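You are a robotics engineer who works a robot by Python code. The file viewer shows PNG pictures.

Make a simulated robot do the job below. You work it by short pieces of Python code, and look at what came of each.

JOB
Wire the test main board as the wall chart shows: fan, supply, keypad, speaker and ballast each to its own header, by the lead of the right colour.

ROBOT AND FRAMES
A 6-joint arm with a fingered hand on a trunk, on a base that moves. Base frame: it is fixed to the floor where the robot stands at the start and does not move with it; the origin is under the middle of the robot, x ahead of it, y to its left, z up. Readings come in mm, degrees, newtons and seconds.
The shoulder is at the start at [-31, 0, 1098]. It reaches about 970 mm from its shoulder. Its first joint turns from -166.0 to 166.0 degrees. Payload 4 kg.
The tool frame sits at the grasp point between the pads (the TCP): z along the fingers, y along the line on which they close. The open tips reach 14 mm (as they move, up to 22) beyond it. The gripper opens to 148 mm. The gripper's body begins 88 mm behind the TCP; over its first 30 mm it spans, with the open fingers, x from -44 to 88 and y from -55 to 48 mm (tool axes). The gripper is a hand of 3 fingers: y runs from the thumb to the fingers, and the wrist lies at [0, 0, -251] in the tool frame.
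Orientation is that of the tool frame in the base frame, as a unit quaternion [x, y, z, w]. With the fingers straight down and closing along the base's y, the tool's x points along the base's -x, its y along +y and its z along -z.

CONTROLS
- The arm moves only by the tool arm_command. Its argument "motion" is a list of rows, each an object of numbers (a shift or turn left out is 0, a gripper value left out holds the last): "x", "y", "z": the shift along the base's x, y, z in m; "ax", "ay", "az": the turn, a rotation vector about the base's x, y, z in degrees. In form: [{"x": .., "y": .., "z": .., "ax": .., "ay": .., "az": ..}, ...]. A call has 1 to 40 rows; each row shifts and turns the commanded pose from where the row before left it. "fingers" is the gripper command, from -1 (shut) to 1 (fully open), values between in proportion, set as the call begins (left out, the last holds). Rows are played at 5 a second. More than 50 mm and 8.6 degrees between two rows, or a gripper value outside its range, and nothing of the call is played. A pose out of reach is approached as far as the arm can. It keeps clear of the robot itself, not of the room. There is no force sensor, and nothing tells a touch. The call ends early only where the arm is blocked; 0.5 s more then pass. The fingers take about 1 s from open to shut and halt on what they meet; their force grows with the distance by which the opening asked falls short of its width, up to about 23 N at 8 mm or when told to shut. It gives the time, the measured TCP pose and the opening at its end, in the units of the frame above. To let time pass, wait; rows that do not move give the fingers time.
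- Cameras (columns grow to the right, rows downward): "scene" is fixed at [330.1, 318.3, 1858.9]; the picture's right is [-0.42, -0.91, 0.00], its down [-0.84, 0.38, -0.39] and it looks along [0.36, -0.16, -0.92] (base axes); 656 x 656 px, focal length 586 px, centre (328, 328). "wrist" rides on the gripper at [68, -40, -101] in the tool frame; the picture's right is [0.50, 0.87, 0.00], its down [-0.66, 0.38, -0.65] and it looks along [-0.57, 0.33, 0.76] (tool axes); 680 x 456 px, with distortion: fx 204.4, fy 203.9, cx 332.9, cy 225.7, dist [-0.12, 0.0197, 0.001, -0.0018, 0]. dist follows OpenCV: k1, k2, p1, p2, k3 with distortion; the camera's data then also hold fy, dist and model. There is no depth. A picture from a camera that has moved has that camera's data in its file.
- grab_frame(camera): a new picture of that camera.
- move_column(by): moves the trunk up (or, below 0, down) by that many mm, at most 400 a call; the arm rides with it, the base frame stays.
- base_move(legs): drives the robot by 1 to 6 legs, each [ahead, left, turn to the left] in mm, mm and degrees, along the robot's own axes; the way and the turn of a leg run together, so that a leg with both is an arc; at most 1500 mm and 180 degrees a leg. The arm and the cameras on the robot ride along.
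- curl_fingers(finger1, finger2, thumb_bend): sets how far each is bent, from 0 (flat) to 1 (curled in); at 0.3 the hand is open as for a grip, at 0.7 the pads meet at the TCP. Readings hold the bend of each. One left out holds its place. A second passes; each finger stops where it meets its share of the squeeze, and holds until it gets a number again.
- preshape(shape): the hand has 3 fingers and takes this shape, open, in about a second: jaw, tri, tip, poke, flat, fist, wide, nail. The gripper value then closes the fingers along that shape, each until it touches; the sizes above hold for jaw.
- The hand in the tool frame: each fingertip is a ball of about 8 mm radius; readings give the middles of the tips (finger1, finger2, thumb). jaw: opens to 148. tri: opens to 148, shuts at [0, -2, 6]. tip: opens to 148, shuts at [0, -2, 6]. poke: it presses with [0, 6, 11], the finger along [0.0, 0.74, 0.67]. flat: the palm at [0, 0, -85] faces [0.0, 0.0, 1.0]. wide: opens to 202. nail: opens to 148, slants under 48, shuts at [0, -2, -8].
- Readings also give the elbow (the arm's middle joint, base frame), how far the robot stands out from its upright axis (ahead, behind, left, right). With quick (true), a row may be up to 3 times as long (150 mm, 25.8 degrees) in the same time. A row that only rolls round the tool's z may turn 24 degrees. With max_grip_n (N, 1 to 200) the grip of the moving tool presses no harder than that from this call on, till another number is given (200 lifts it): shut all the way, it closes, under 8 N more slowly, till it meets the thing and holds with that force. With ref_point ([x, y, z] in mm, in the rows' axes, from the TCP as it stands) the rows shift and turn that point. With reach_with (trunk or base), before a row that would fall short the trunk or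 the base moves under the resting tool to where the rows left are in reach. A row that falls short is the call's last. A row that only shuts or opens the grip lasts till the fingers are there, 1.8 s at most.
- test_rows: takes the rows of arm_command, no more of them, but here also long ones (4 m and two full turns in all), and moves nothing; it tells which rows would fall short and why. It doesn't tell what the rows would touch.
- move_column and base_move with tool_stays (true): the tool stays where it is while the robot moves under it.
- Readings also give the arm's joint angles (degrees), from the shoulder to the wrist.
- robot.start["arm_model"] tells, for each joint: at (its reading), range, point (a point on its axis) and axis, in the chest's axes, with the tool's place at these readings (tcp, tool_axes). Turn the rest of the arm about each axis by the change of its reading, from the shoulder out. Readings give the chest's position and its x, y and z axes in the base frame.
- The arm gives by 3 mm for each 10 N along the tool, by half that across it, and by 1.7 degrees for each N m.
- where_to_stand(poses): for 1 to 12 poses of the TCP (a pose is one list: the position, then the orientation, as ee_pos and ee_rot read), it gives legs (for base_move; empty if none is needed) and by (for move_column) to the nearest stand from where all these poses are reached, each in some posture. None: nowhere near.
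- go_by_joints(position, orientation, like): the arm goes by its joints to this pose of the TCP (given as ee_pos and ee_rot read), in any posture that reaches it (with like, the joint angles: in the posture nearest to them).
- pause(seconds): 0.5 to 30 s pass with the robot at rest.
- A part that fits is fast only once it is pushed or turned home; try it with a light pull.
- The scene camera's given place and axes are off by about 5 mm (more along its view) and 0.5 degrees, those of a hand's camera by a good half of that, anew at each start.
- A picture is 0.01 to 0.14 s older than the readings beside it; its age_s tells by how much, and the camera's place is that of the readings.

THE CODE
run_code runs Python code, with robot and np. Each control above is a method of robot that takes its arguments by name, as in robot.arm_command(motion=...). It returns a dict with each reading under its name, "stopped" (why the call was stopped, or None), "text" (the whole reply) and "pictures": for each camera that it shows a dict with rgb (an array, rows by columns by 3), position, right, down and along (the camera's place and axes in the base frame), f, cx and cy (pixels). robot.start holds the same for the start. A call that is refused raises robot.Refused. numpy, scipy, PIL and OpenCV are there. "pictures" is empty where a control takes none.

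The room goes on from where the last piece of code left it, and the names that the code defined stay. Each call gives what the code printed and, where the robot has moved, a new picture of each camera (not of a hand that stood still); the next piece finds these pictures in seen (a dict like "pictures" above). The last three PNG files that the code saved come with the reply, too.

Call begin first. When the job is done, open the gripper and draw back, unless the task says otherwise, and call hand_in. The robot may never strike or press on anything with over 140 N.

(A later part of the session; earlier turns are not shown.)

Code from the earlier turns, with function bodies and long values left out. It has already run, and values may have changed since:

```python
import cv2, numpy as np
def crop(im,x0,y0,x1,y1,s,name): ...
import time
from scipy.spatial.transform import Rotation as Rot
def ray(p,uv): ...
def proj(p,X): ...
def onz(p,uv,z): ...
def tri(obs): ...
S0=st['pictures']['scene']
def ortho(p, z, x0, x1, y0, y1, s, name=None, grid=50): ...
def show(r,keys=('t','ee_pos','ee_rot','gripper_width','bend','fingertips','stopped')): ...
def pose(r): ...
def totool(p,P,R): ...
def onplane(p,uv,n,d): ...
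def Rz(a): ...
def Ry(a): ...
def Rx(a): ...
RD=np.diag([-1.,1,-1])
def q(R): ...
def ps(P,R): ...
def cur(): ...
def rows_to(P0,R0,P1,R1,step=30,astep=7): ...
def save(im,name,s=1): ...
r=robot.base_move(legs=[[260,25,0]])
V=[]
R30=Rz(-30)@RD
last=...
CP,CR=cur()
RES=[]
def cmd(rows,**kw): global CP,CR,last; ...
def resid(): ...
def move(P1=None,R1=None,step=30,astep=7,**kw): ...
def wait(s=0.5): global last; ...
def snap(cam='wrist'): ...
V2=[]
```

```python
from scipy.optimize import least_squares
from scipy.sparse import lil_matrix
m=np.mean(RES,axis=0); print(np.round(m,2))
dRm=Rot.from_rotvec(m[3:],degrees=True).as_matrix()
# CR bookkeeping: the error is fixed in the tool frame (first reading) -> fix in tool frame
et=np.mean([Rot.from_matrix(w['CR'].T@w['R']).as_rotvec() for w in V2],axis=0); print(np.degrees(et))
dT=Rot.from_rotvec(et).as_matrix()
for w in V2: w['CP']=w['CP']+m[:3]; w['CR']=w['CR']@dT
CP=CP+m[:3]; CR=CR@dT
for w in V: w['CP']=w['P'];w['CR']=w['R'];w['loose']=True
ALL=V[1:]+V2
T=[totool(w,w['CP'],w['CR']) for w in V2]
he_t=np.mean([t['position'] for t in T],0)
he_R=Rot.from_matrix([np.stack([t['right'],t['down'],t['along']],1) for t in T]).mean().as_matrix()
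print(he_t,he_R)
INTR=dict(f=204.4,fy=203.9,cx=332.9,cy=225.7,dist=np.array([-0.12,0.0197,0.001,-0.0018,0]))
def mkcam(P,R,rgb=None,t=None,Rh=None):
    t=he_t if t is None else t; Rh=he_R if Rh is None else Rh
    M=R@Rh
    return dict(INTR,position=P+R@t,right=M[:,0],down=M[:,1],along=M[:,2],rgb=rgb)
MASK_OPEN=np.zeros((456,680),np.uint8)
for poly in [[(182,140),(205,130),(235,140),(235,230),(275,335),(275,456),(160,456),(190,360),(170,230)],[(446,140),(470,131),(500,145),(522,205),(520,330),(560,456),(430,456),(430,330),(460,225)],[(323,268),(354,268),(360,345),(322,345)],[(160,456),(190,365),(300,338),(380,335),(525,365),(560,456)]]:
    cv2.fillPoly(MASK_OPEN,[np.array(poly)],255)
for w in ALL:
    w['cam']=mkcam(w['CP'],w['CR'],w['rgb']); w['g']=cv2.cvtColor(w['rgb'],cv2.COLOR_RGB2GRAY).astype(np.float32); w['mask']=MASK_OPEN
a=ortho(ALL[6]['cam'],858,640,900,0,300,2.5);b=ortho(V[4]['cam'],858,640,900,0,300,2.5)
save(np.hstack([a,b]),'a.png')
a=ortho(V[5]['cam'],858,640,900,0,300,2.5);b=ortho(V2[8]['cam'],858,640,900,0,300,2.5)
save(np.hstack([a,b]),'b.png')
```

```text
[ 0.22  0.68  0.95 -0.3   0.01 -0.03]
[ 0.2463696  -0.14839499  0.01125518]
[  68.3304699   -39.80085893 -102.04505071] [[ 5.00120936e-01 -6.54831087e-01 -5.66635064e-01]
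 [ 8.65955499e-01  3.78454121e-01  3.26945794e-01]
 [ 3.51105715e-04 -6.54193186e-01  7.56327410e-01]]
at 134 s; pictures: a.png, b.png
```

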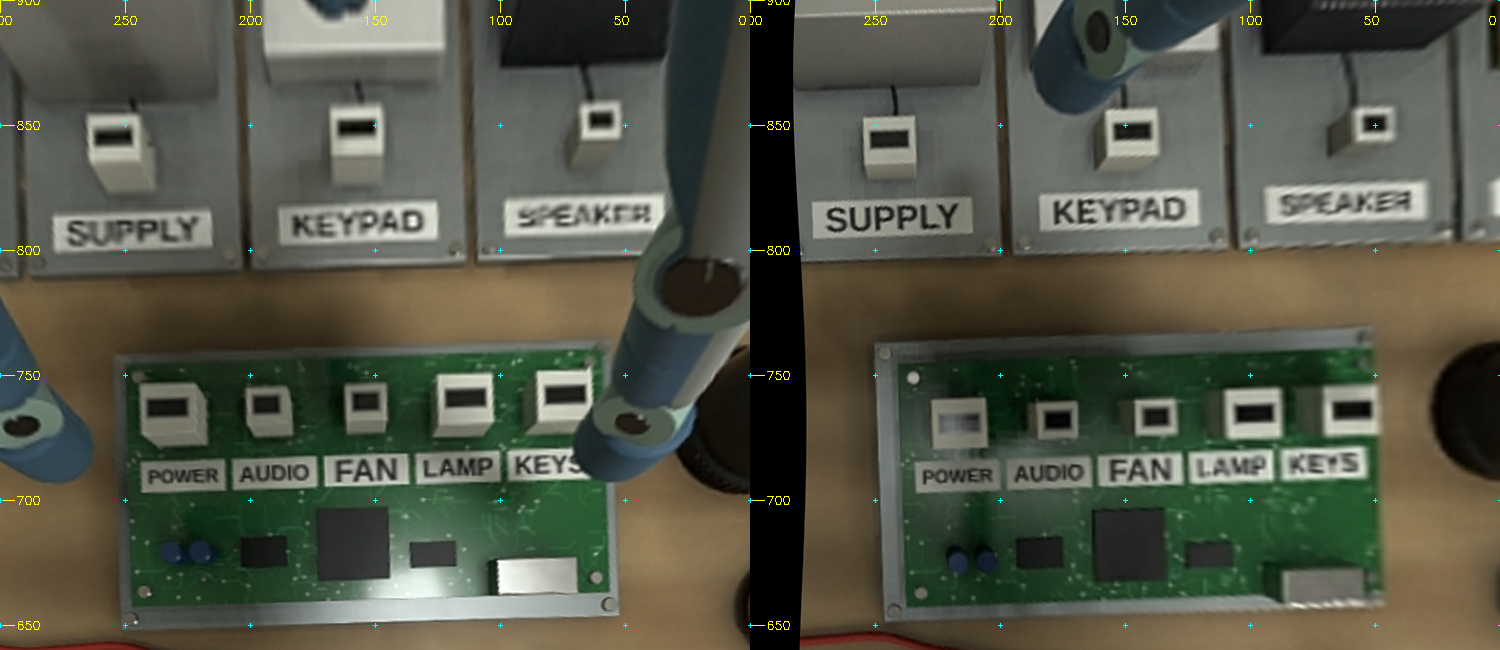

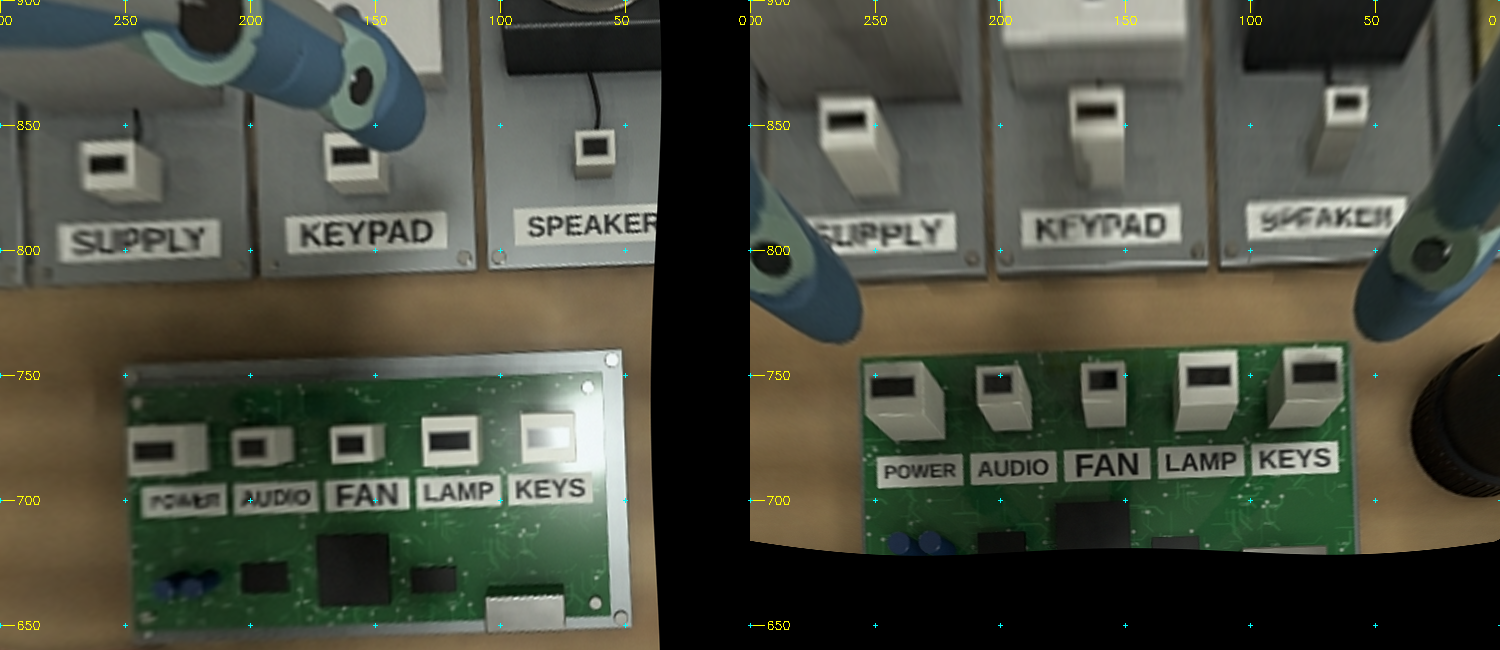

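```python
def patch(w,X,hx,hy,res=0.4,cam=None):
    cam=cam or w['cam']
    xs=X[0]+np.arange(round(hx/res),-round(hx/res)-1,-1)*res; ys=X[1]+np.arange(round(hy/res),-round(hy/res)-1,-1)*res
    Y,XX=np.meshgrid(ys,xs)
    Pp=np.stack([XX.ravel(),Y.ravel(),np.full(Y.size,X[2])],1)
    c=Pp-cam['position']; cc=c@cam['along']/np.linalg.norm(c,axis=1)
    uv=proj(cam,Pp).astype(np.float32); uv[cc<0.45]=-50
    u=uv[:,0].reshape(Y.shape);v=uv[:,1].reshape(Y.shape)
    im=cv2.remap(w['g'],u,v,cv2.INTER_CUBIC)
    bad=cv2.remap(w['mask'],u,v,cv2.INTER_NEAREST,borderValue=255)>0
    return im,bad
def match(w,X,T,hx,hy,srch,res=0.4,cam=None,blur=1.0):
    cam=cam or w['cam']
    im,bad=patch(w,X,hx+srch,hy+srch,res,cam)
    if bad.mean()>0.9: return None
    c=cv2.matchTemplate(cv2.GaussianBlur(im,(0,0),blur),cv2.GaussianBlur(T,(0,0),blur),cv2.TM_CCOEFF_NORMED)
    i,j=np.unravel_index(np.argmax(c),c.shape)
    if i in(0,c.shape[0]-1) or j in (0,c.shape[1]-1): return None
    if bad[i:i+T.shape[0],j:j+T.shape[1]].mean()>0.01: return None
    di=0.5*(c[i-1,j]-c[i+1,j])/(c[i-1,j]-2*c[i,j]+c[i+1,j]); dj=0.5*(c[i,j-1]-c[i,j+1])/(c[i,j-1]-2*c[i,j]+c[i,j+1])
    d=np.array([-(i+di-(c.shape[0]-1)/2)*res,-(j+dj-(c.shape[1]-1)/2)*res,0])
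    return proj(cam,X+d)[0],c[i,j],d
# label features: (x,y,z) as seen in reference view
F=[]
def addF(name,ref,X,hx,hy):
    F.append(dict(name=name,ref=ref,uv=proj(ALL[ref]['cam'],X)[0],X=np.array(X,float),hx=hx,hy=hy))
for n,x,y in [('POWER',710,227),('AUDIO',711,190),('FAN',712,154),('LAMP',713,117)]: addF(n,6,[x,y,858],7.2,16)
addF('KEYS',4,[704.5,80,858],7.2,16)
addF('uSUPPLY',3,[813,243,858],8,28);addF('uKEYPAD',3,[816,152,858],8,28);addF('uSPEAKER',4,[812,68,858],8,24)
def collect(srch,thr=0.75):
    obs=[]
    for k,f in enumerate(F):
        cam=ALL[f['ref']]['cam']; Xr=onz(cam,f['uv'],f['X'][2])[0]
        T,b=patch(ALL[f['ref']],Xr,f['hx'],f['hy']); f['T']=T
        for i,w in enumerate(ALL):
            if i==f['ref']: obs.append((i,k,f['uv'],1)); continue
            mm=match(w,f['X'],T,f['hx'],f['hy'],srch)
            if mm and mm[1]>thr: obs.append((i,k,mm[0],mm[1]))
    return obs
def BA(obs,free_intr=False,sp=0.4,sa=0.12):
    global he_t,he_R
    nV=len(ALL);nF=len(F)
    oi=np.array([o[0] for o in obs]);ok=np.array([o[1] for o in obs]);ouv=np.array([o[2] for o in obs])
    x0=np.r_[he_t,np.zeros(3),np.concatenate([w.get('d',np.zeros(6)) for w in ALL]),np.concatenate([f['X'] for f in F])]
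    R0=he_R.copy()
    sig=np.array([[1.2]*3+[0.15]*3 if w.get('loose') else [sp]*3+[sa]*3 for w in ALL])
    def cams(x):
        Rh=R0@Rot.from_rotvec(x[3:6],degrees=True).as_matrix(); d=x[6:6+6*nV].reshape(-1,6)
        dR=Rot.from_rotvec(d[:,3:],degrees=True).as_matrix()
        return [mkcam(w['CP']+d[i,:3],dR[i]@w['CR'],w['rgb'],x[:3],Rh) for i,w in enumerate(ALL)],Rh,d
    def fun(x):
        C,Rh,d=cams(x); X=x[6+6*nV:].reshape(-1,3); e=np.zeros((len(obs),2))
        for i in range(nV):
            s=oi==i
            if s.any(): e[s]=proj(C[i],X[ok[s]])-ouv[s]
        return np.r_[e.ravel()/0.25,(d/sig).ravel()]
    Sp=lil_matrix((2*len(obs)+6*nV,len(x0)),dtype=int)
    for n in range(len(obs)):
        Sp[2*n:2*n+2,:6]=1; Sp[2*n:2*n+2,6+6*oi[n]:12+6*oi[n]]=1; Sp[2*n:2*n+2,6+6*nV+3*ok[n]:9+6*nV+3*ok[n]]=1
    for n in range(6*nV): Sp[2*len(obs)+n,6+n]=1
    from scipy.optimize._numdiff import approx_derivative,group_columns
    grp=group_columns(Sp)
    jac=lambda x: approx_derivative(fun,x,method='2-point',abs_step=1e-4,sparsity=(Sp,grp)).toarray()
    s=least_squares(fun,x0,jac=jac,loss='soft_l1',f_scale=2,max_nfev=40)
    C,Rh,d=cams(s.x); he_t=s.x[:3].copy(); he_R=Rh
    for i,w in enumerate(ALL): w['cam']=C[i]; w['d']=d[i].copy()
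    for k,f in enumerate(F): f['X']=s.x[6+6*nV+3*k:9+6*nV+3*k].copy()
    e=fun(s.x)[:2*len(obs)].reshape(-1,2)*0.25
    print('n',len(obs),'rms',np.sqrt((e**2).mean()).round(3),'med',np.median(np.abs(e)).round(3),'he_t',he_t.round(2),'dR',s.x[3:6].round(2))
    return e
t0=time.time()
for srch in (14,6,3):
    obs=collect(srch); e=BA(obs)
for f in F: print(f['name'],f['X'].round(2))
for w in ALL: print(w['d'].round(2))
print(time.time()-t0)
```

```text
n 99 rms 0.085 med 0.041 he_t [  68.96  -45.9  -104.  ] dR [-0.25  0.28 -0.03]
n 99 rms 0.085 med 0.04 he_t [  69.    -45.93 -103.98] dR [-0.01  0.   -0.  ]
n 99 rms 0.085 med 0.041 he_t [  68.99  -45.94 -103.98] dR [0. 0. 0.]
POWER [705.94 222.6  862.25]
AUDIO [707.11 185.92 862.35]
FAN [708.29 150.27 862.4 ]
LAMP [709.49 113.73 862.39]
KEYS [710.78  77.34 862.39]
uSUPPLY [811.57 248.4  852.65]
uKEYPAD [815.27 153.35 852.46]
uSPEAKER [820.51  64.82 852.47]
[-1.11 -0.47 -0.38  0.   -0.01  0.09]
[-0.8   1.12 -0.85  0.08 -0.01  0.02]
[-0.74 -0.59  0.53 -0.01  0.07  0.  ]
[-0.17  2.24  0.11  0.03 -0.01 -0.04]
[ 1.66  0.2   0.06 -0.04  0.03 -0.12]
[ 0.3   0.28  0.41 -0.03  0.    0.08]
[-0.28  0.46  0.25  0.05 -0.02  0.15]
[ 0.86  0.21  0.21  0.03 -0.09  0.15]
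[ 0.26 -0.3   0.2  -0.09 -0.    0.07]
[ 0.4  -0.09  0.29 -0.07 -0.04 -0.02]
[-1.06  0.4  -1.19  0.06  0.05  0.04]
[-0.9  -0.12 -0.83 -0.1   0.07 -0.03]
[ 0.59  0.17 -0.12 -0.02 -0.11 -0.24]
[-0.45  0.44  0.54  0.11  0.06  0.02]
[ 0.11 -2.54  0.24 -0.04 -0.01  0.02]
[ 1.31 -0.    0.12 -0.03 -0.07 -0.03]
[ 0.09 -0.05 -0.04  0.01 -0.04 -0.12]
[-0.75 -0.51 -0.32 -0.05  0.07 -0.06]
3.826249599456787
at 134 s; pictures: none, as the robot has not moved
```

```python
a=ortho(ALL[6]['cam'],874,640,900,-80,380,2.5);b=ortho(V[4]['cam'],874,640,900,-80,380,2.5)
save(np.vstack([a,b]),'a.png')
a=ortho(ALL[9]['cam'],852.5,780,900,-100,400,2.5);b=ortho(ALL[12]['cam'],852.5,780,900,-100,400,2.5);c=ortho(ALL[11]['cam'],852.5,780,900,-100,400,2.5)
save(np.vstack([a,b,c]),'b.png')
WT2=mkcam(np.zeros(3),np.eye(3))
print(proj(WT2,[[14.4, 8.2, 6.0], [-14.9, 7.8, 6.0], [-0.2, -17.6, 5.4]]),proj(WT2,[[71,41,6],[-71,41,6],[0,-82,6]]))
```

```text
[[362.15495847 200.62598337]
 [338.24806322 229.34532688]
 [316.30166055 200.68543318]] [[463.08522997 155.76952993]
 [337.46889656 280.45689796]
 [216.26351674 153.94763568]]
at 134 s; pictures: a.png, b.png
```

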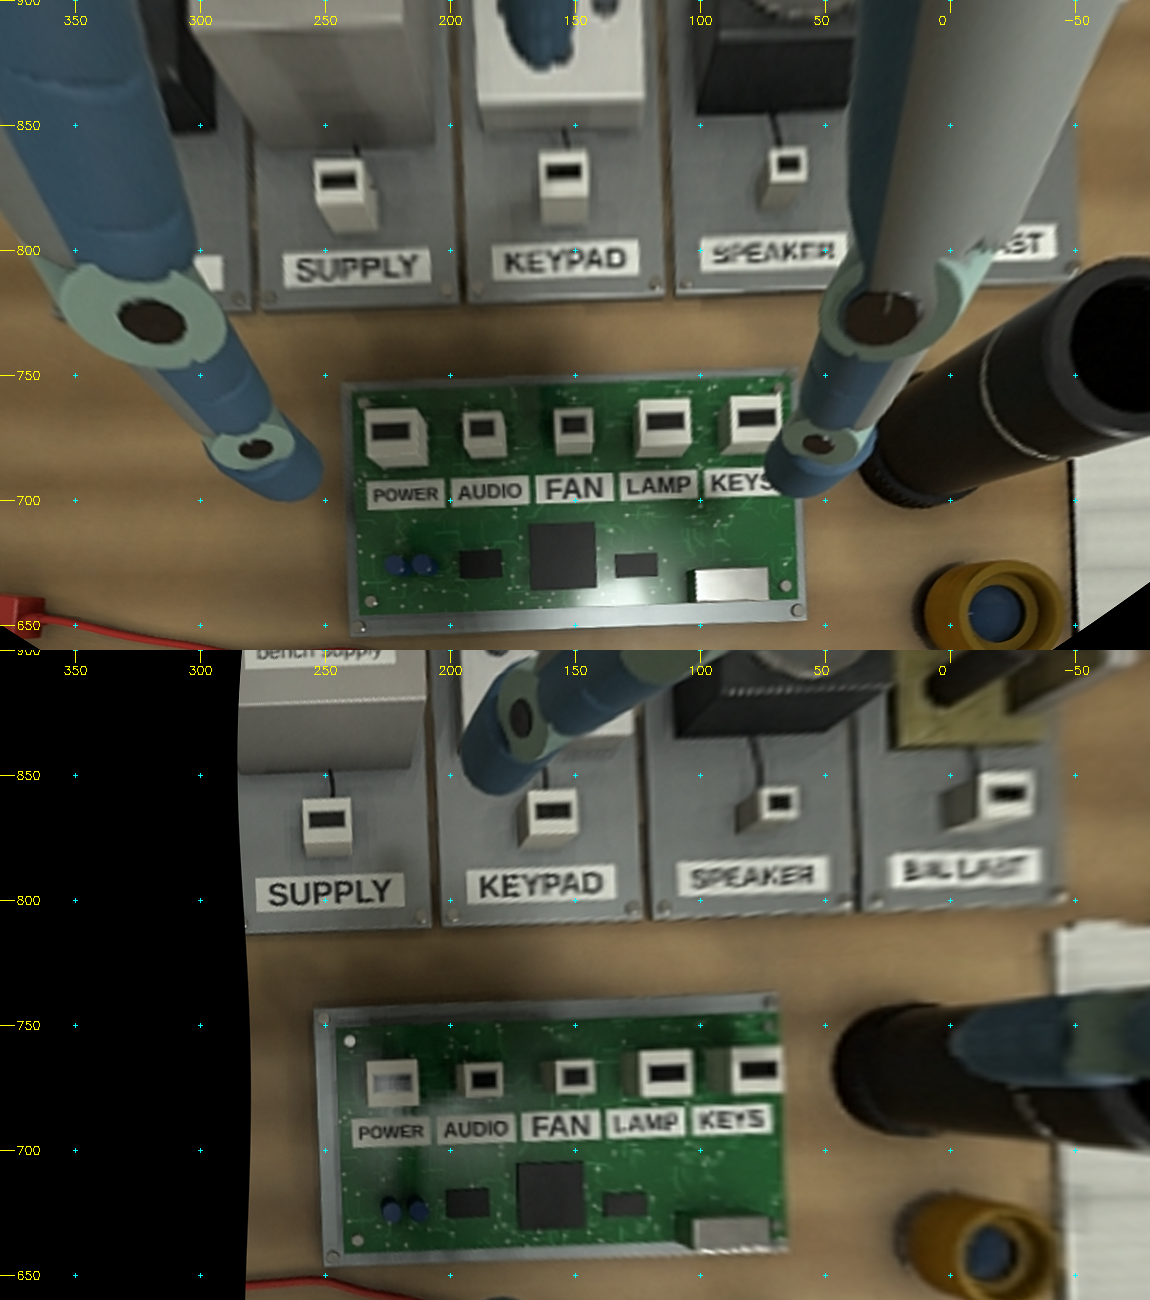

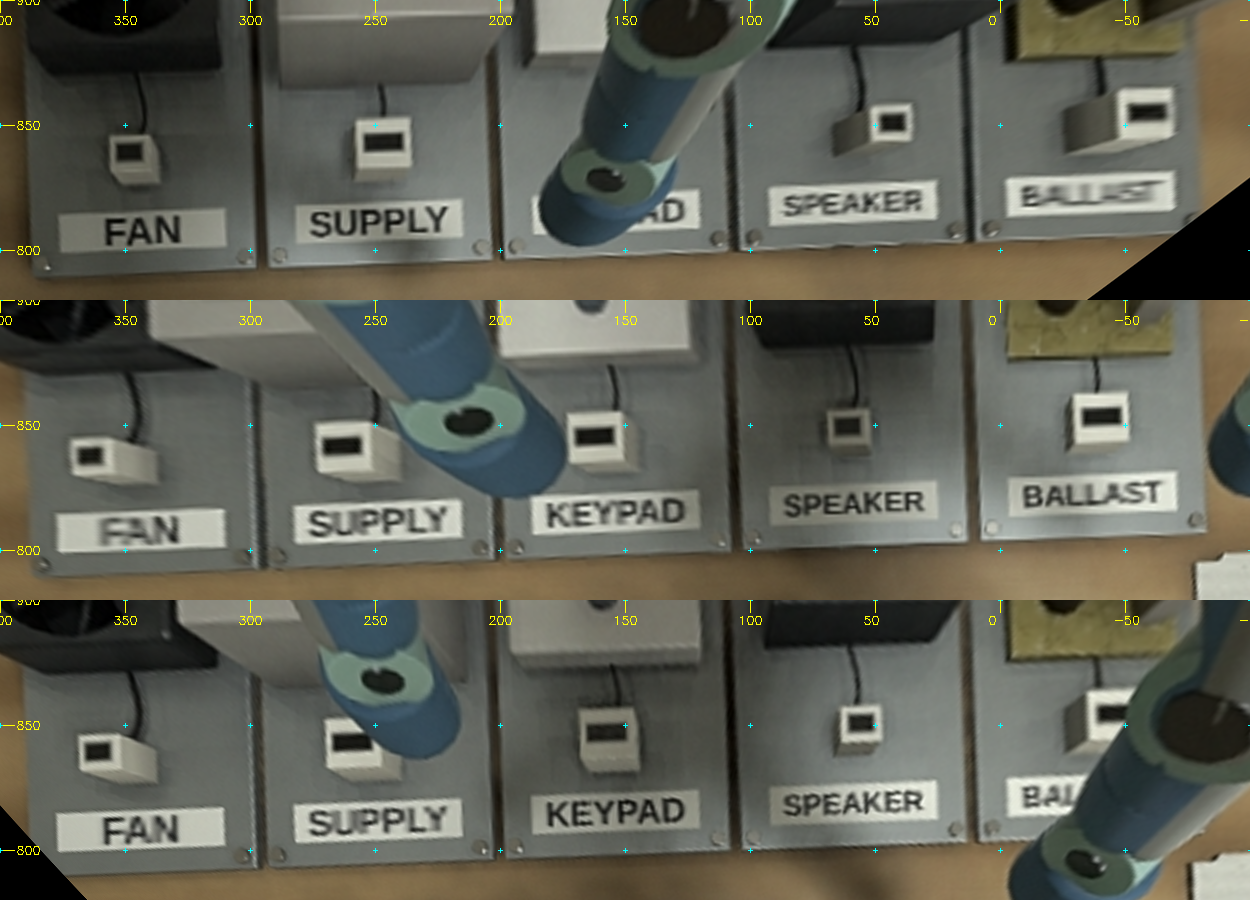

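```python
addF('uFAN',9,[808,343,852.5],8,22);addF('uBALLAST',12,[823,-37,852.5],8,29)
def addS(name,ref,X,z,wide):
    uv=proj(ALL[ref]['cam'],X)[0]; Xn=onz(ALL[ref]['cam'],uv,z)[0]
    addF(name,ref,Xn,5.2,8.8 if wide else 6)
for n,x,y,wd in [('sPOWER',727,224,1),('sAUDIO',728.5,187,0),('sFAN',730,151,0),('sLAMP',731.3,114,1),('sKEYS',733,77.5,1)]: addS(n,6,[x,y,874],874,wd)
addS('suFAN',9,[839,348.5,852.5],866,0);addS('suSUPPLY',9,[843,246.5,852.5],866,1);addS('suKEYPAD',11,[847,157.5,852.5],866,1);addS('suSPEAKER',12,[849.5,61,852.5],866,0);addS('suBALLAST',12,[853.5,-40.5,852.5],866,1)
for srch in (4,3,2):
    obs=collect(srch,0.8); e=BA(obs)
for k,f in enumerate(F): print(f['name'],f['X'].round(2),sum(o[1]==k for o in obs))
FN={f['name']:f for f in F}
rows=[]
for n in ['sPOWER','sFAN','sLAMP','suFAN','suSUPPLY']:
    X=FN[n]['X']; row=[]
    ds=[np.linalg.norm(w['cam']['position']-X) for w in ALL]
    ids=[o[0] for o in obs if F[o[1]]['name']==n]; ids=sorted(ids,key=lambda i:ds[i])[:5]
    for i in ids: row.append(ortho(ALL[i]['cam'],X[2],X[0]-14,X[0]+14-1e-6,X[1]-16,X[1]+16-1e-6,8,grid=0)[:224,:256])
    while len(row)<5: row.append(row[0]*0)
    rows.append(np.hstack(row))
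save(np.vstack(rows),'a.png')
```

```text
n 232 rms 0.091 med 0.041 he_t [  68.76  -45.61 -104.18] dR [ 0.05 -0.07  0.05]
n 231 rms 0.089 med 0.04 he_t [  68.76  -45.62 -104.18] dR [ 0.  0. -0.]
n 231 rms 0.089 med 0.041 he_t [  68.76  -45.62 -104.18] dR [ 0. -0.  0.]
POWER [706.21 222.59 862.41] 13
AUDIO [707.32 185.91 862.54] 12
FAN [708.48 150.28 862.55] 13
LAMP [709.62 113.74 862.54] 11
KEYS [710.84  77.29 862.47] 9
uSUPPLY [811.94 248.29 852.57] 8
uKEYPAD [815.4  153.2  852.59] 14
uSPEAKER [820.48  64.81 852.92] 6
uFAN [808.72 343.39 852.39] 6
uBALLAST [822.95 -36.3  852.8 ] 3
sPOWER [726.51 223.34 875.68] 15
sAUDIO [727.98 186.69 875.71] 17
sFAN [729.4  151.03 875.73] 17
sLAMP [730.76 114.37 875.79] 16
sKEYS [732.33  78.31 875.84] 11
suFAN [833.43 344.52 865.74] 8
suSUPPLY [837.06 249.2  865.76] 15
suKEYPAD [840.64 154.58 865.81] 15
suSPEAKER [843.85  59.66 866.14] 14
suBALLAST [847.52 -35.11 866.27] 8
at 134 s; pictures: a.png
```

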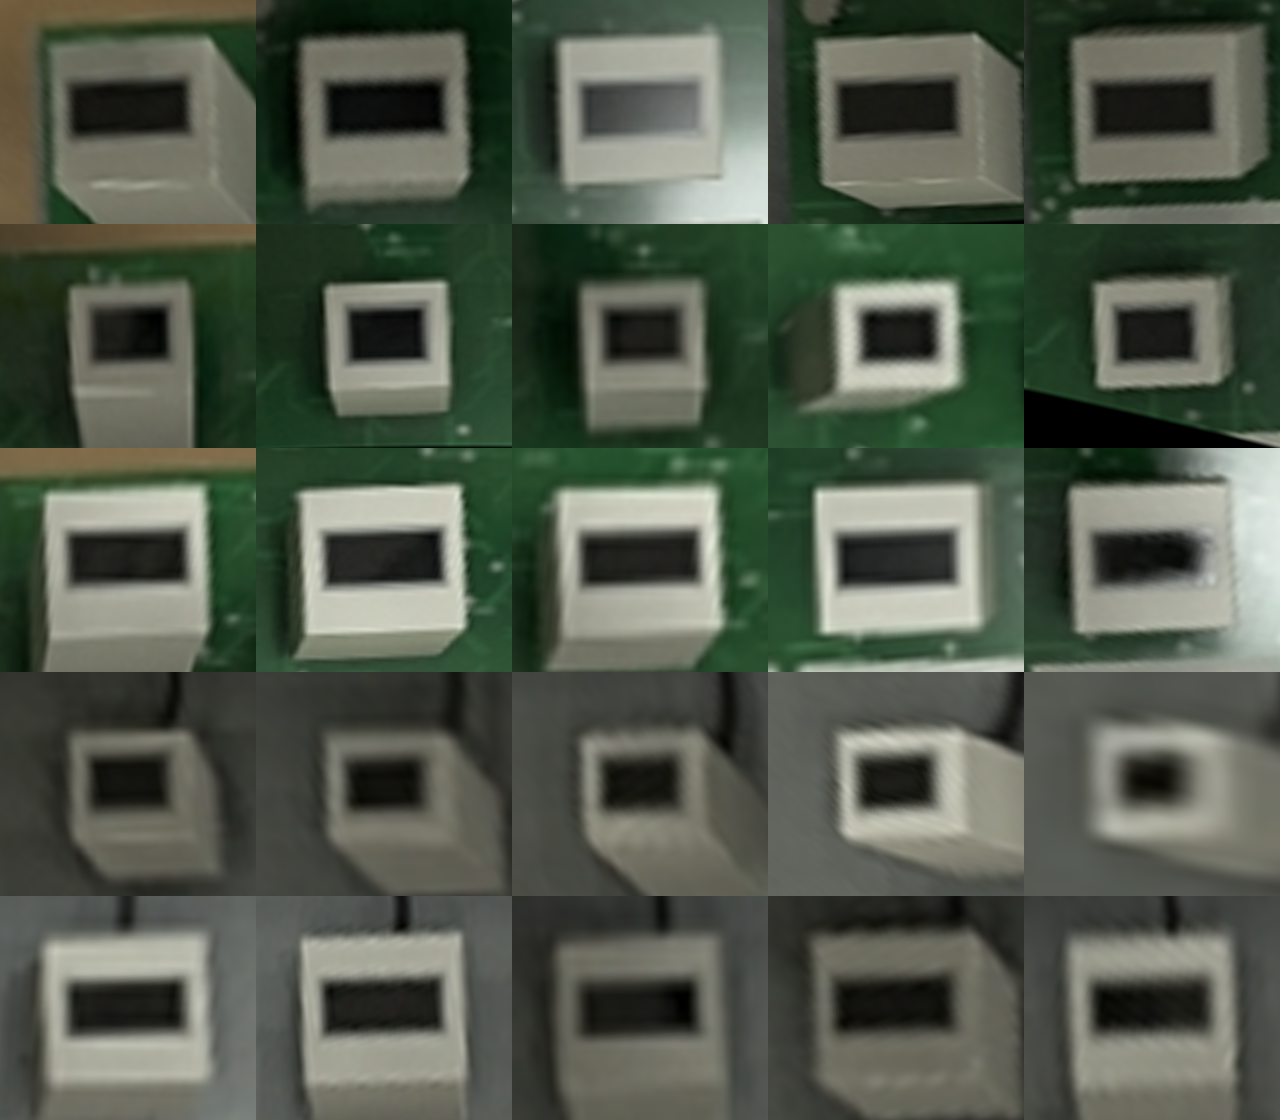

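```python
YAW=2.15
SOCK={}
for f in F:
    n=f['name']
    if not n.startswith('s'): continue
    X=f['X']; wide=f['hy']>7
    ids=[o[0] for o in obs if F[o[1]]['name']==n]; ids=sorted(ids,key=lambda i:np.linalg.norm(ALL[i]['cam']['position']-X))[:7]
    out=[]
    for i in ids:
        im,b=patch(ALL[i],X,5.6,9.2 if wide else 6.8,0.1)
        lo=np.percentile(im,10);hi=np.percentile(im,85)
        if lo>0.5*hi: continue
        mk=(im<(lo+hi)/2).astype(np.uint8)
        nn,lab,stt,cen=cv2.connectedComponentsWithStats(mk); k=lab[im.shape[0]//2,im.shape[1]//2]
        ys,xs=np.nonzero(lab==k)
        out.append([X[0]-(ys.mean()-(im.shape[0]-1)/2)*0.1,X[1]-(xs.mean()-(im.shape[1]-1)/2)*0.1,ys.std()*np.sqrt(12)*0.1,xs.std()*np.sqrt(12)*0.1])
    o=np.median(out,0); SOCK[n[1:]]=np.array([o[0],o[1],X[2]]); print(n,o.round(2),np.std(out,0).round(2))
VP=[]
for P1,R1 in [([600,330,905],R30),([570,370,905],Rz(-45)@RD),([520,340,900],Rz(-90)@RD),([520,340,900],Rz(0)@RD),([540,330,900],Rz(50)@RD)]:
    move(P1,R1,fingers=-0.2); wait()
    w=snap(); w['cam']=mkcam(w['CP'],w['CR'],w['rgb']); VP.append(w)
save(VP[1],'a.png',2);save(VP[2],'b.png',2)
```

```text
sPOWER [727.09 223.27   6.73  14.84] [0.05 0.45 0.09 0.47]
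sAUDIO [728.33 187.06   6.64   9.69] [0.05 0.06 0.07 0.07]
sFAN [729.68 150.75   6.73   9.67] [0.04 0.05 0.06 0.09]
sLAMP [731.07 114.46   6.59  14.82] [0.07 0.35 0.17 0.63]
sKEYS [732.35  78.16   6.62  14.72] [0.04 0.04 0.15 0.12]
suFAN [833.81 344.44   6.47   9.56] [0.22 0.1  0.27 0.58]
suSUPPLY [837.34 249.46   6.61  14.71] [0.17 0.1  0.21 0.21]
suKEYPAD [840.77 154.62   6.6   14.7 ] [0.05 0.17 0.31 0.11]
suSPEAKER [844.    59.9    6.28   9.39] [0.12 0.12 0.41 0.32]
suBALLAST [847.53 -35.07   6.3   14.53] [0.09 0.11 0.23 0.48]
at 146 s; pictures: scene, wrist, a.png, b.png
```

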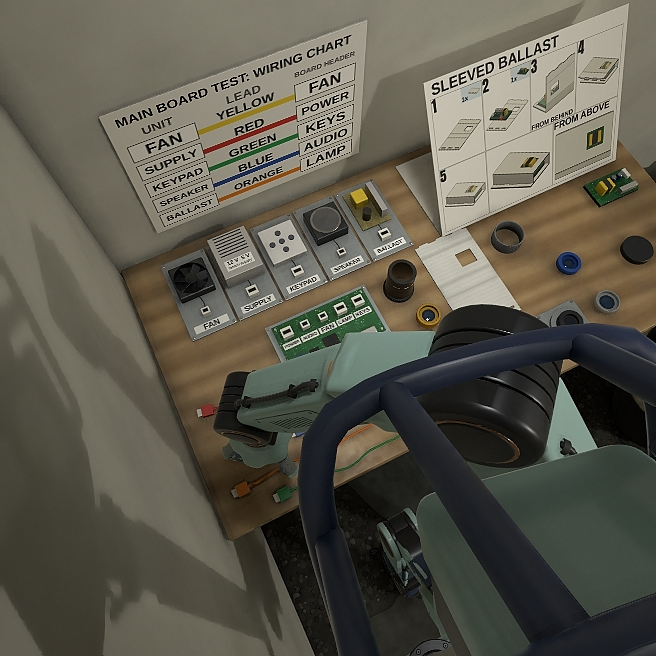

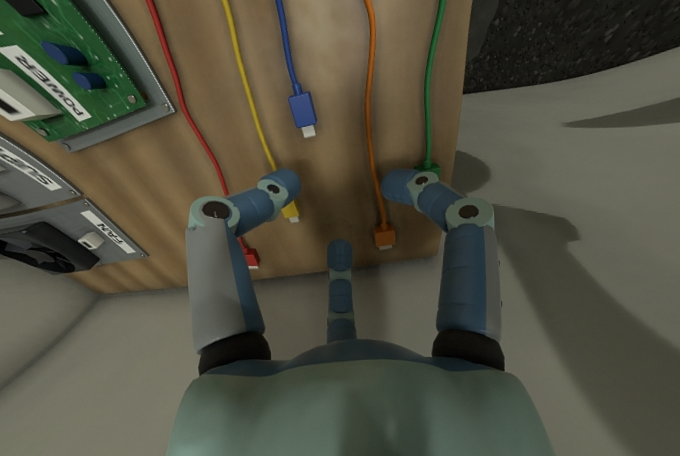

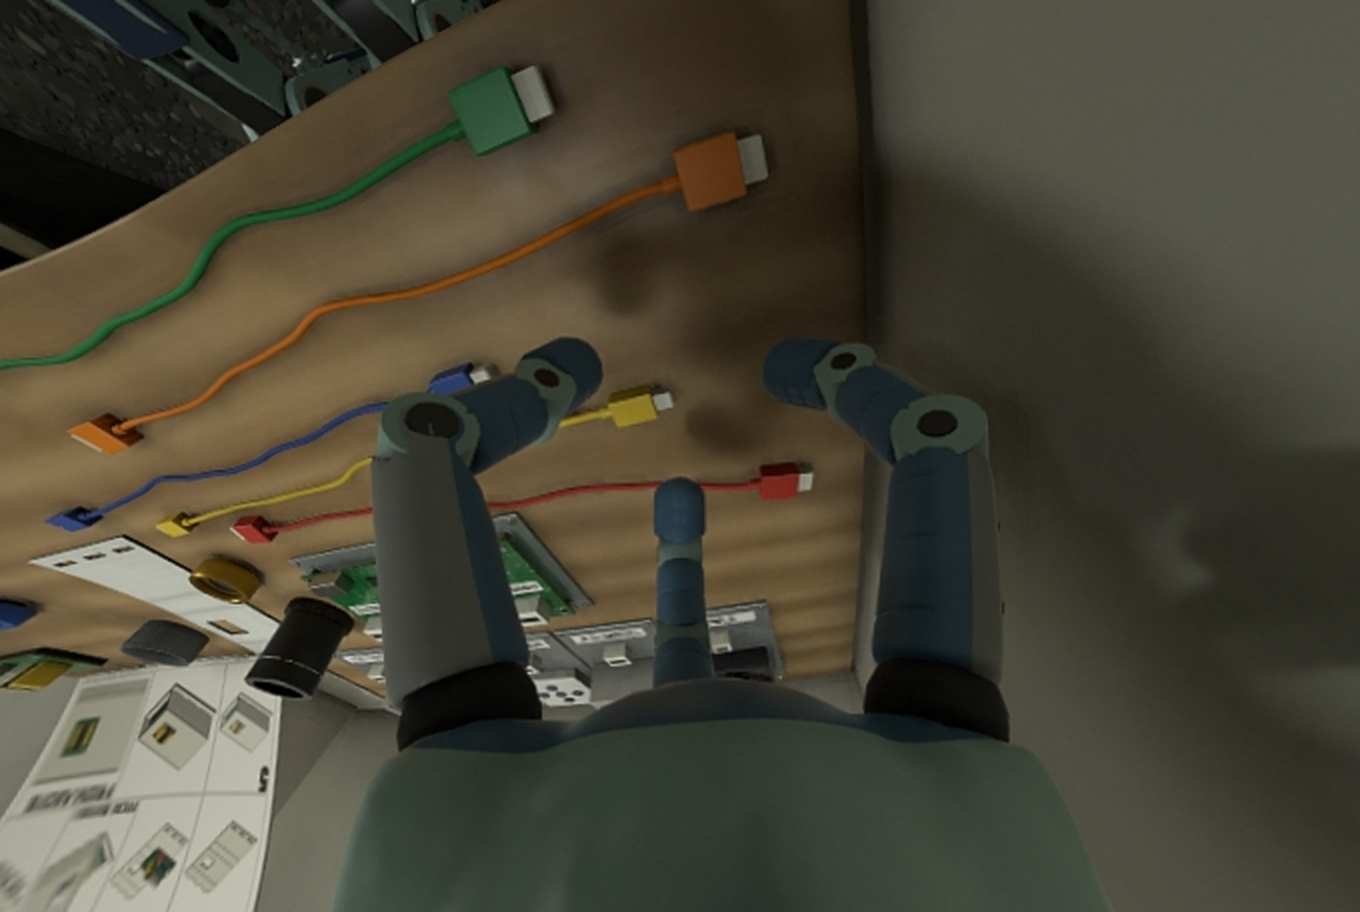

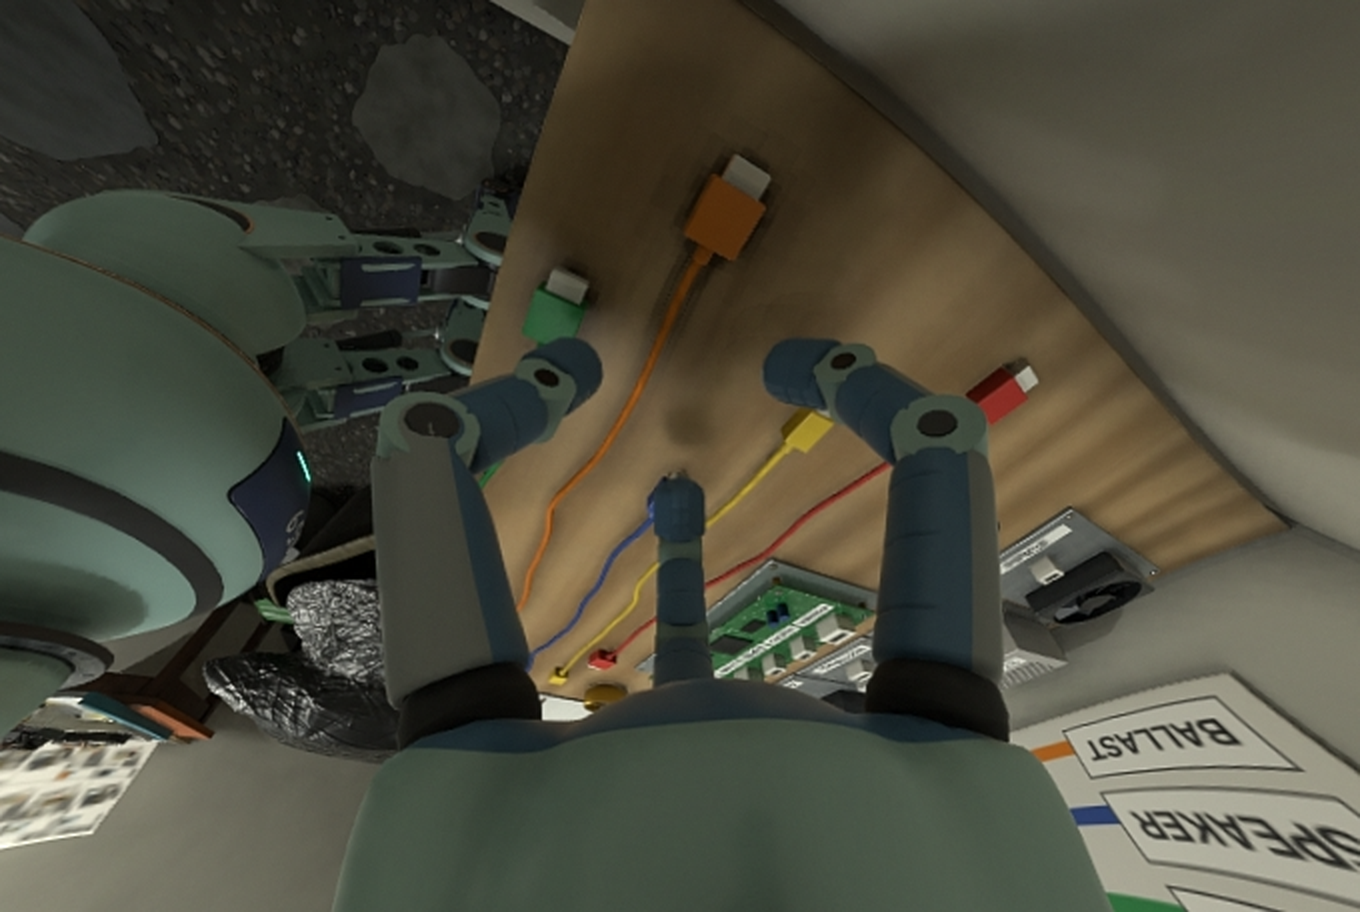

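```python
def vcam(cam,X,half=25,N=400,up=(0,0,1)):
    o=np.array(cam['position']); a=np.array(X,float)-o; D=np.linalg.norm(a); a/=D
    rt=np.cross(a,up); 
    if np.linalg.norm(rt)<1e-3: rt=np.array([0,-1.,0])
    rt/=np.linalg.norm(rt); dn=np.cross(a,rt)
    v=dict(position=o,right=rt,down=dn,along=a,f=N/2*D/half,cx=(N-1)/2,cy=(N-1)/2)
    u,w_=np.meshgrid(np.arange(N),np.arange(N))
    d=ray(v,np.stack([u.ravel(),w_.ravel()],1)); uv=proj(cam,o+100*d).astype(np.float32)
    uv[d@cam['along']<0.4]=-50
    v['rgb']=cv2.remap(cam['rgb'],uv[:,0].reshape(N,N),uv[:,1].reshape(N,N),cv2.INTER_CUBIC)
    return v
def gam(im,g=0.7): return (255*(im/255.)**g).astype(np.uint8)
ims=[]
for X in ([508,398,854],[472,336,854],[562,276,854]):
    ims.append(np.hstack([gam(vcam(w['cam'],X,24,300)['rgb']) for w in VP]))
save(np.vstack(ims),'a.png')
ims=[]
for X in ([615,58,854],[595,-5,854],[655,400,854]):
    ims.append(np.hstack([gam(vcam(w['cam'],X,24,300)['rgb']) for w in [ALL[0],ALL[2],ALL[5],ALL[17],VP[0]]]))
save(np.vstack(ims),'b.png')
```

```text
at 146 s; pictures: a.png, b.png
```

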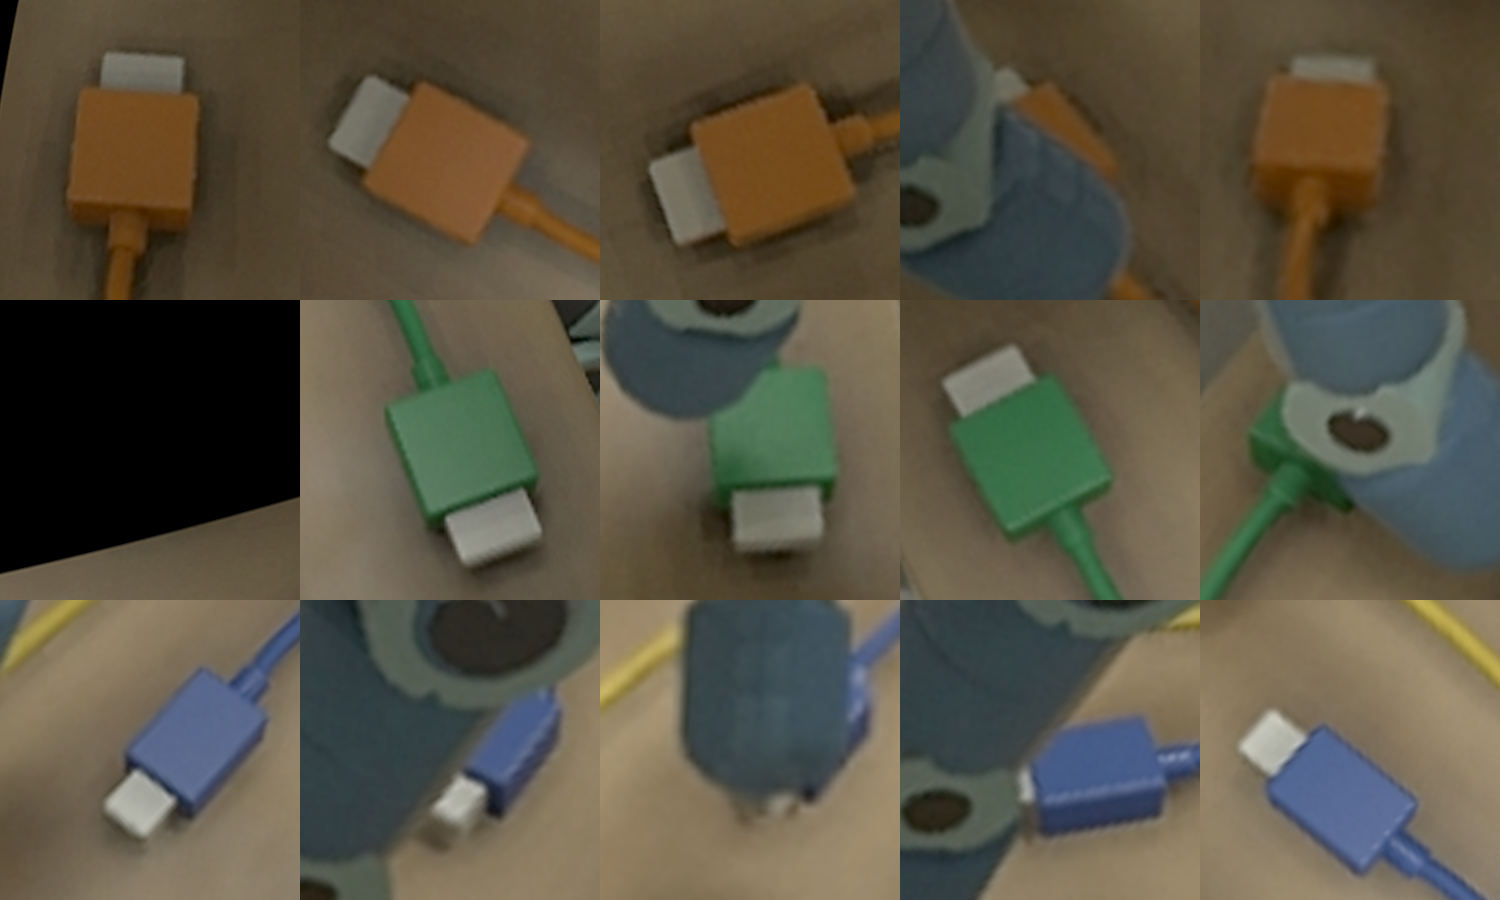

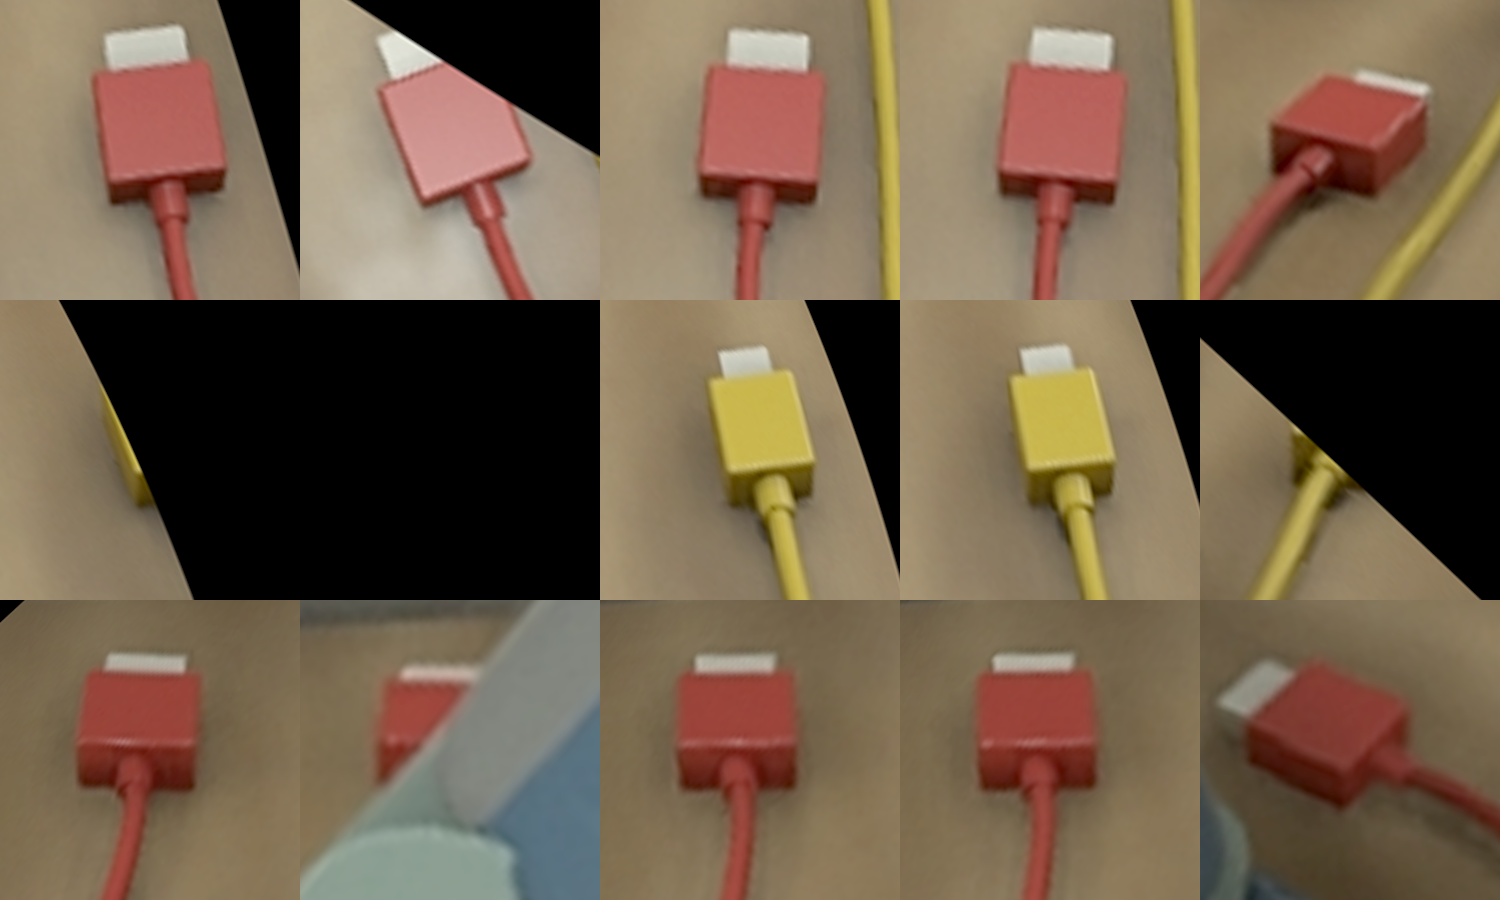

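```python
from scipy.optimize import minimize
def boxpts(a0,a1,W,T):
    return np.array([[a,w,t] for a in(a0,a1) for w in(-W/2,W/2) for t in(-T/2,T/2)],float)
def cylpts(a0,a1,r):
    th=np.arange(12)*np.pi/6
    return np.array([[a,r*np.cos(t),r*np.sin(t)] for a in(a0,a1) for t in th])
def hull_sd(uv,G):
    h=cv2.convexHull(uv.astype(np.float32),returnPoints=False).ravel(); p=uv[h]
    e=np.roll(p,-1,0)-p; L=np.linalg.norm(e,axis=1); k=L>1e-6; p=p[k];e=e[k]/L[k,None]
    n=np.stack([e[:,1],-e[:,0]],1); c=p.mean(0)
    n*=np.sign(((p-c)*n).sum(1))[:,None]
    return (G@n.T-(p*n).sum(1)).max(1)
def colmask(rgb,col):
    f=rgb.astype(np.float32); s=f.sum(2)+1e-3; r,g,b=f[...,0]/s,f[...,1]/s,f[...,2]/s
    v={'red':(r-g-0.19)/0.08,'orange':(r-b-0.33)/0.09,'green':(g-r-0.14)/0.08,'blue':(b-g-0.095)/0.05,'yellow':(g-b-0.19)/0.05}[col]
    return np.clip(0.5+v/2,0,1)
def plugR(yaw): return Rz(yaw)   # columns: a (nose), w, t
def fit_dims(cams,X,yaw,col,W):
    vs=[vcam(c,X,22,110) for c in cams]; ms=[colmask(v['rgb'],col).ravel() for v in vs]
    u,w_=np.meshgrid(np.arange(110),np.arange(110)); G=np.stack([u.ravel(),w_.ravel()],1).astype(float)
    def fun(x):
        Rr=Rz(x[3]); out=[]
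        for i,(v,m) in enumerate(zip(vs,ms)):
            o=x[7+2*i:9+2*i]
            sd=hull_sd(proj(v,boxpts(-x[4]/2,x[4]/2,x[5],x[6])@Rr.T+x[:3])+o,G)
            sc=hull_sd(proj(v,cylpts(-40,-x[4]/2,4.5)@Rr.T+x[:3]),G); sn=hull_sd(proj(v,boxpts(x[4]/2,x[4]/2+9,x[5]-3,7)@Rr.T+x[:3]),G)
            if i>=len(wts): wts.append((sc>0)&(sn>0) if (v['position']-x[:3])@Rr[:,0]>0 else (sc>0))
            out.append((np.clip(0.5-sd/2.5,0,1)-m)*wts[i]); out.append(o*2)
        return np.concatenate(out)
    x=np.r_[X,yaw,20,W,9,np.zeros(2*len(vs))]
    for it in range(3):
        wts=[]; x=least_squares(fun,x,diff_step=None,x_scale=1,method='lm',max_nfev=400).x
    return x,vs
for cams,X,yaw,col,Wd in [([ALL[0]['cam'],ALL[5]['cam'],VP[0]['cam'],ALL[3]['cam']],[616,58,854],-92,'red',19),([ALL[0]['cam'],ALL[5]['cam'],VP[0]['cam'],ALL[1]['cam']],[655,401,854],85,'red',19),([VP[i]['cam'] for i in (0,1,2,4)],[508,398,854],92,'orange',19),([VP[i]['cam'] for i in (0,3,4)],[562,276,854],92,'blue',14)]:
    x,vs=fit_dims(cams,np.array(X,float),yaw,col,Wd); print(col,x.round(2))
```

```text
red [ 6.1375e+02  5.7280e+01  8.5673e+02 -9.6990e+01  1.8770e+01  1.8600e+01
  8.7500e+00  8.3000e-01 -1.6400e+00  1.7100e+00 -1.0000e+00 -3.0400e+00
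  3.1000e-01  2.0000e-01  1.4200e+00]
red [ 6.5359e+02  4.0226e+02  8.5615e+02  8.2450e+01  1.8240e+01  1.8660e+01
  9.6900e+00 -5.0000e-02 -2.3000e-01 -7.3000e-01 -2.2000e-01 -1.4300e+00
 -2.4000e+00  3.9000e-01  3.1200e+00]
orange [505.16 395.82 854.38  91.65  19.85  20.15  12.06   2.42   1.96  -1.11
  -1.98   1.6    1.16  -1.81  -1.08]
blue [ 5.5556e+02  2.7063e+02  8.5549e+02  9.2490e+01  1.8830e+01  1.2880e+01
  8.3500e+00 -2.4000e+00 -2.0500e+00  1.5600e+00  1.2100e+00 -2.1800e+00
  5.7000e-01]
at 146 s; pictures: none, as the robot has not moved
```

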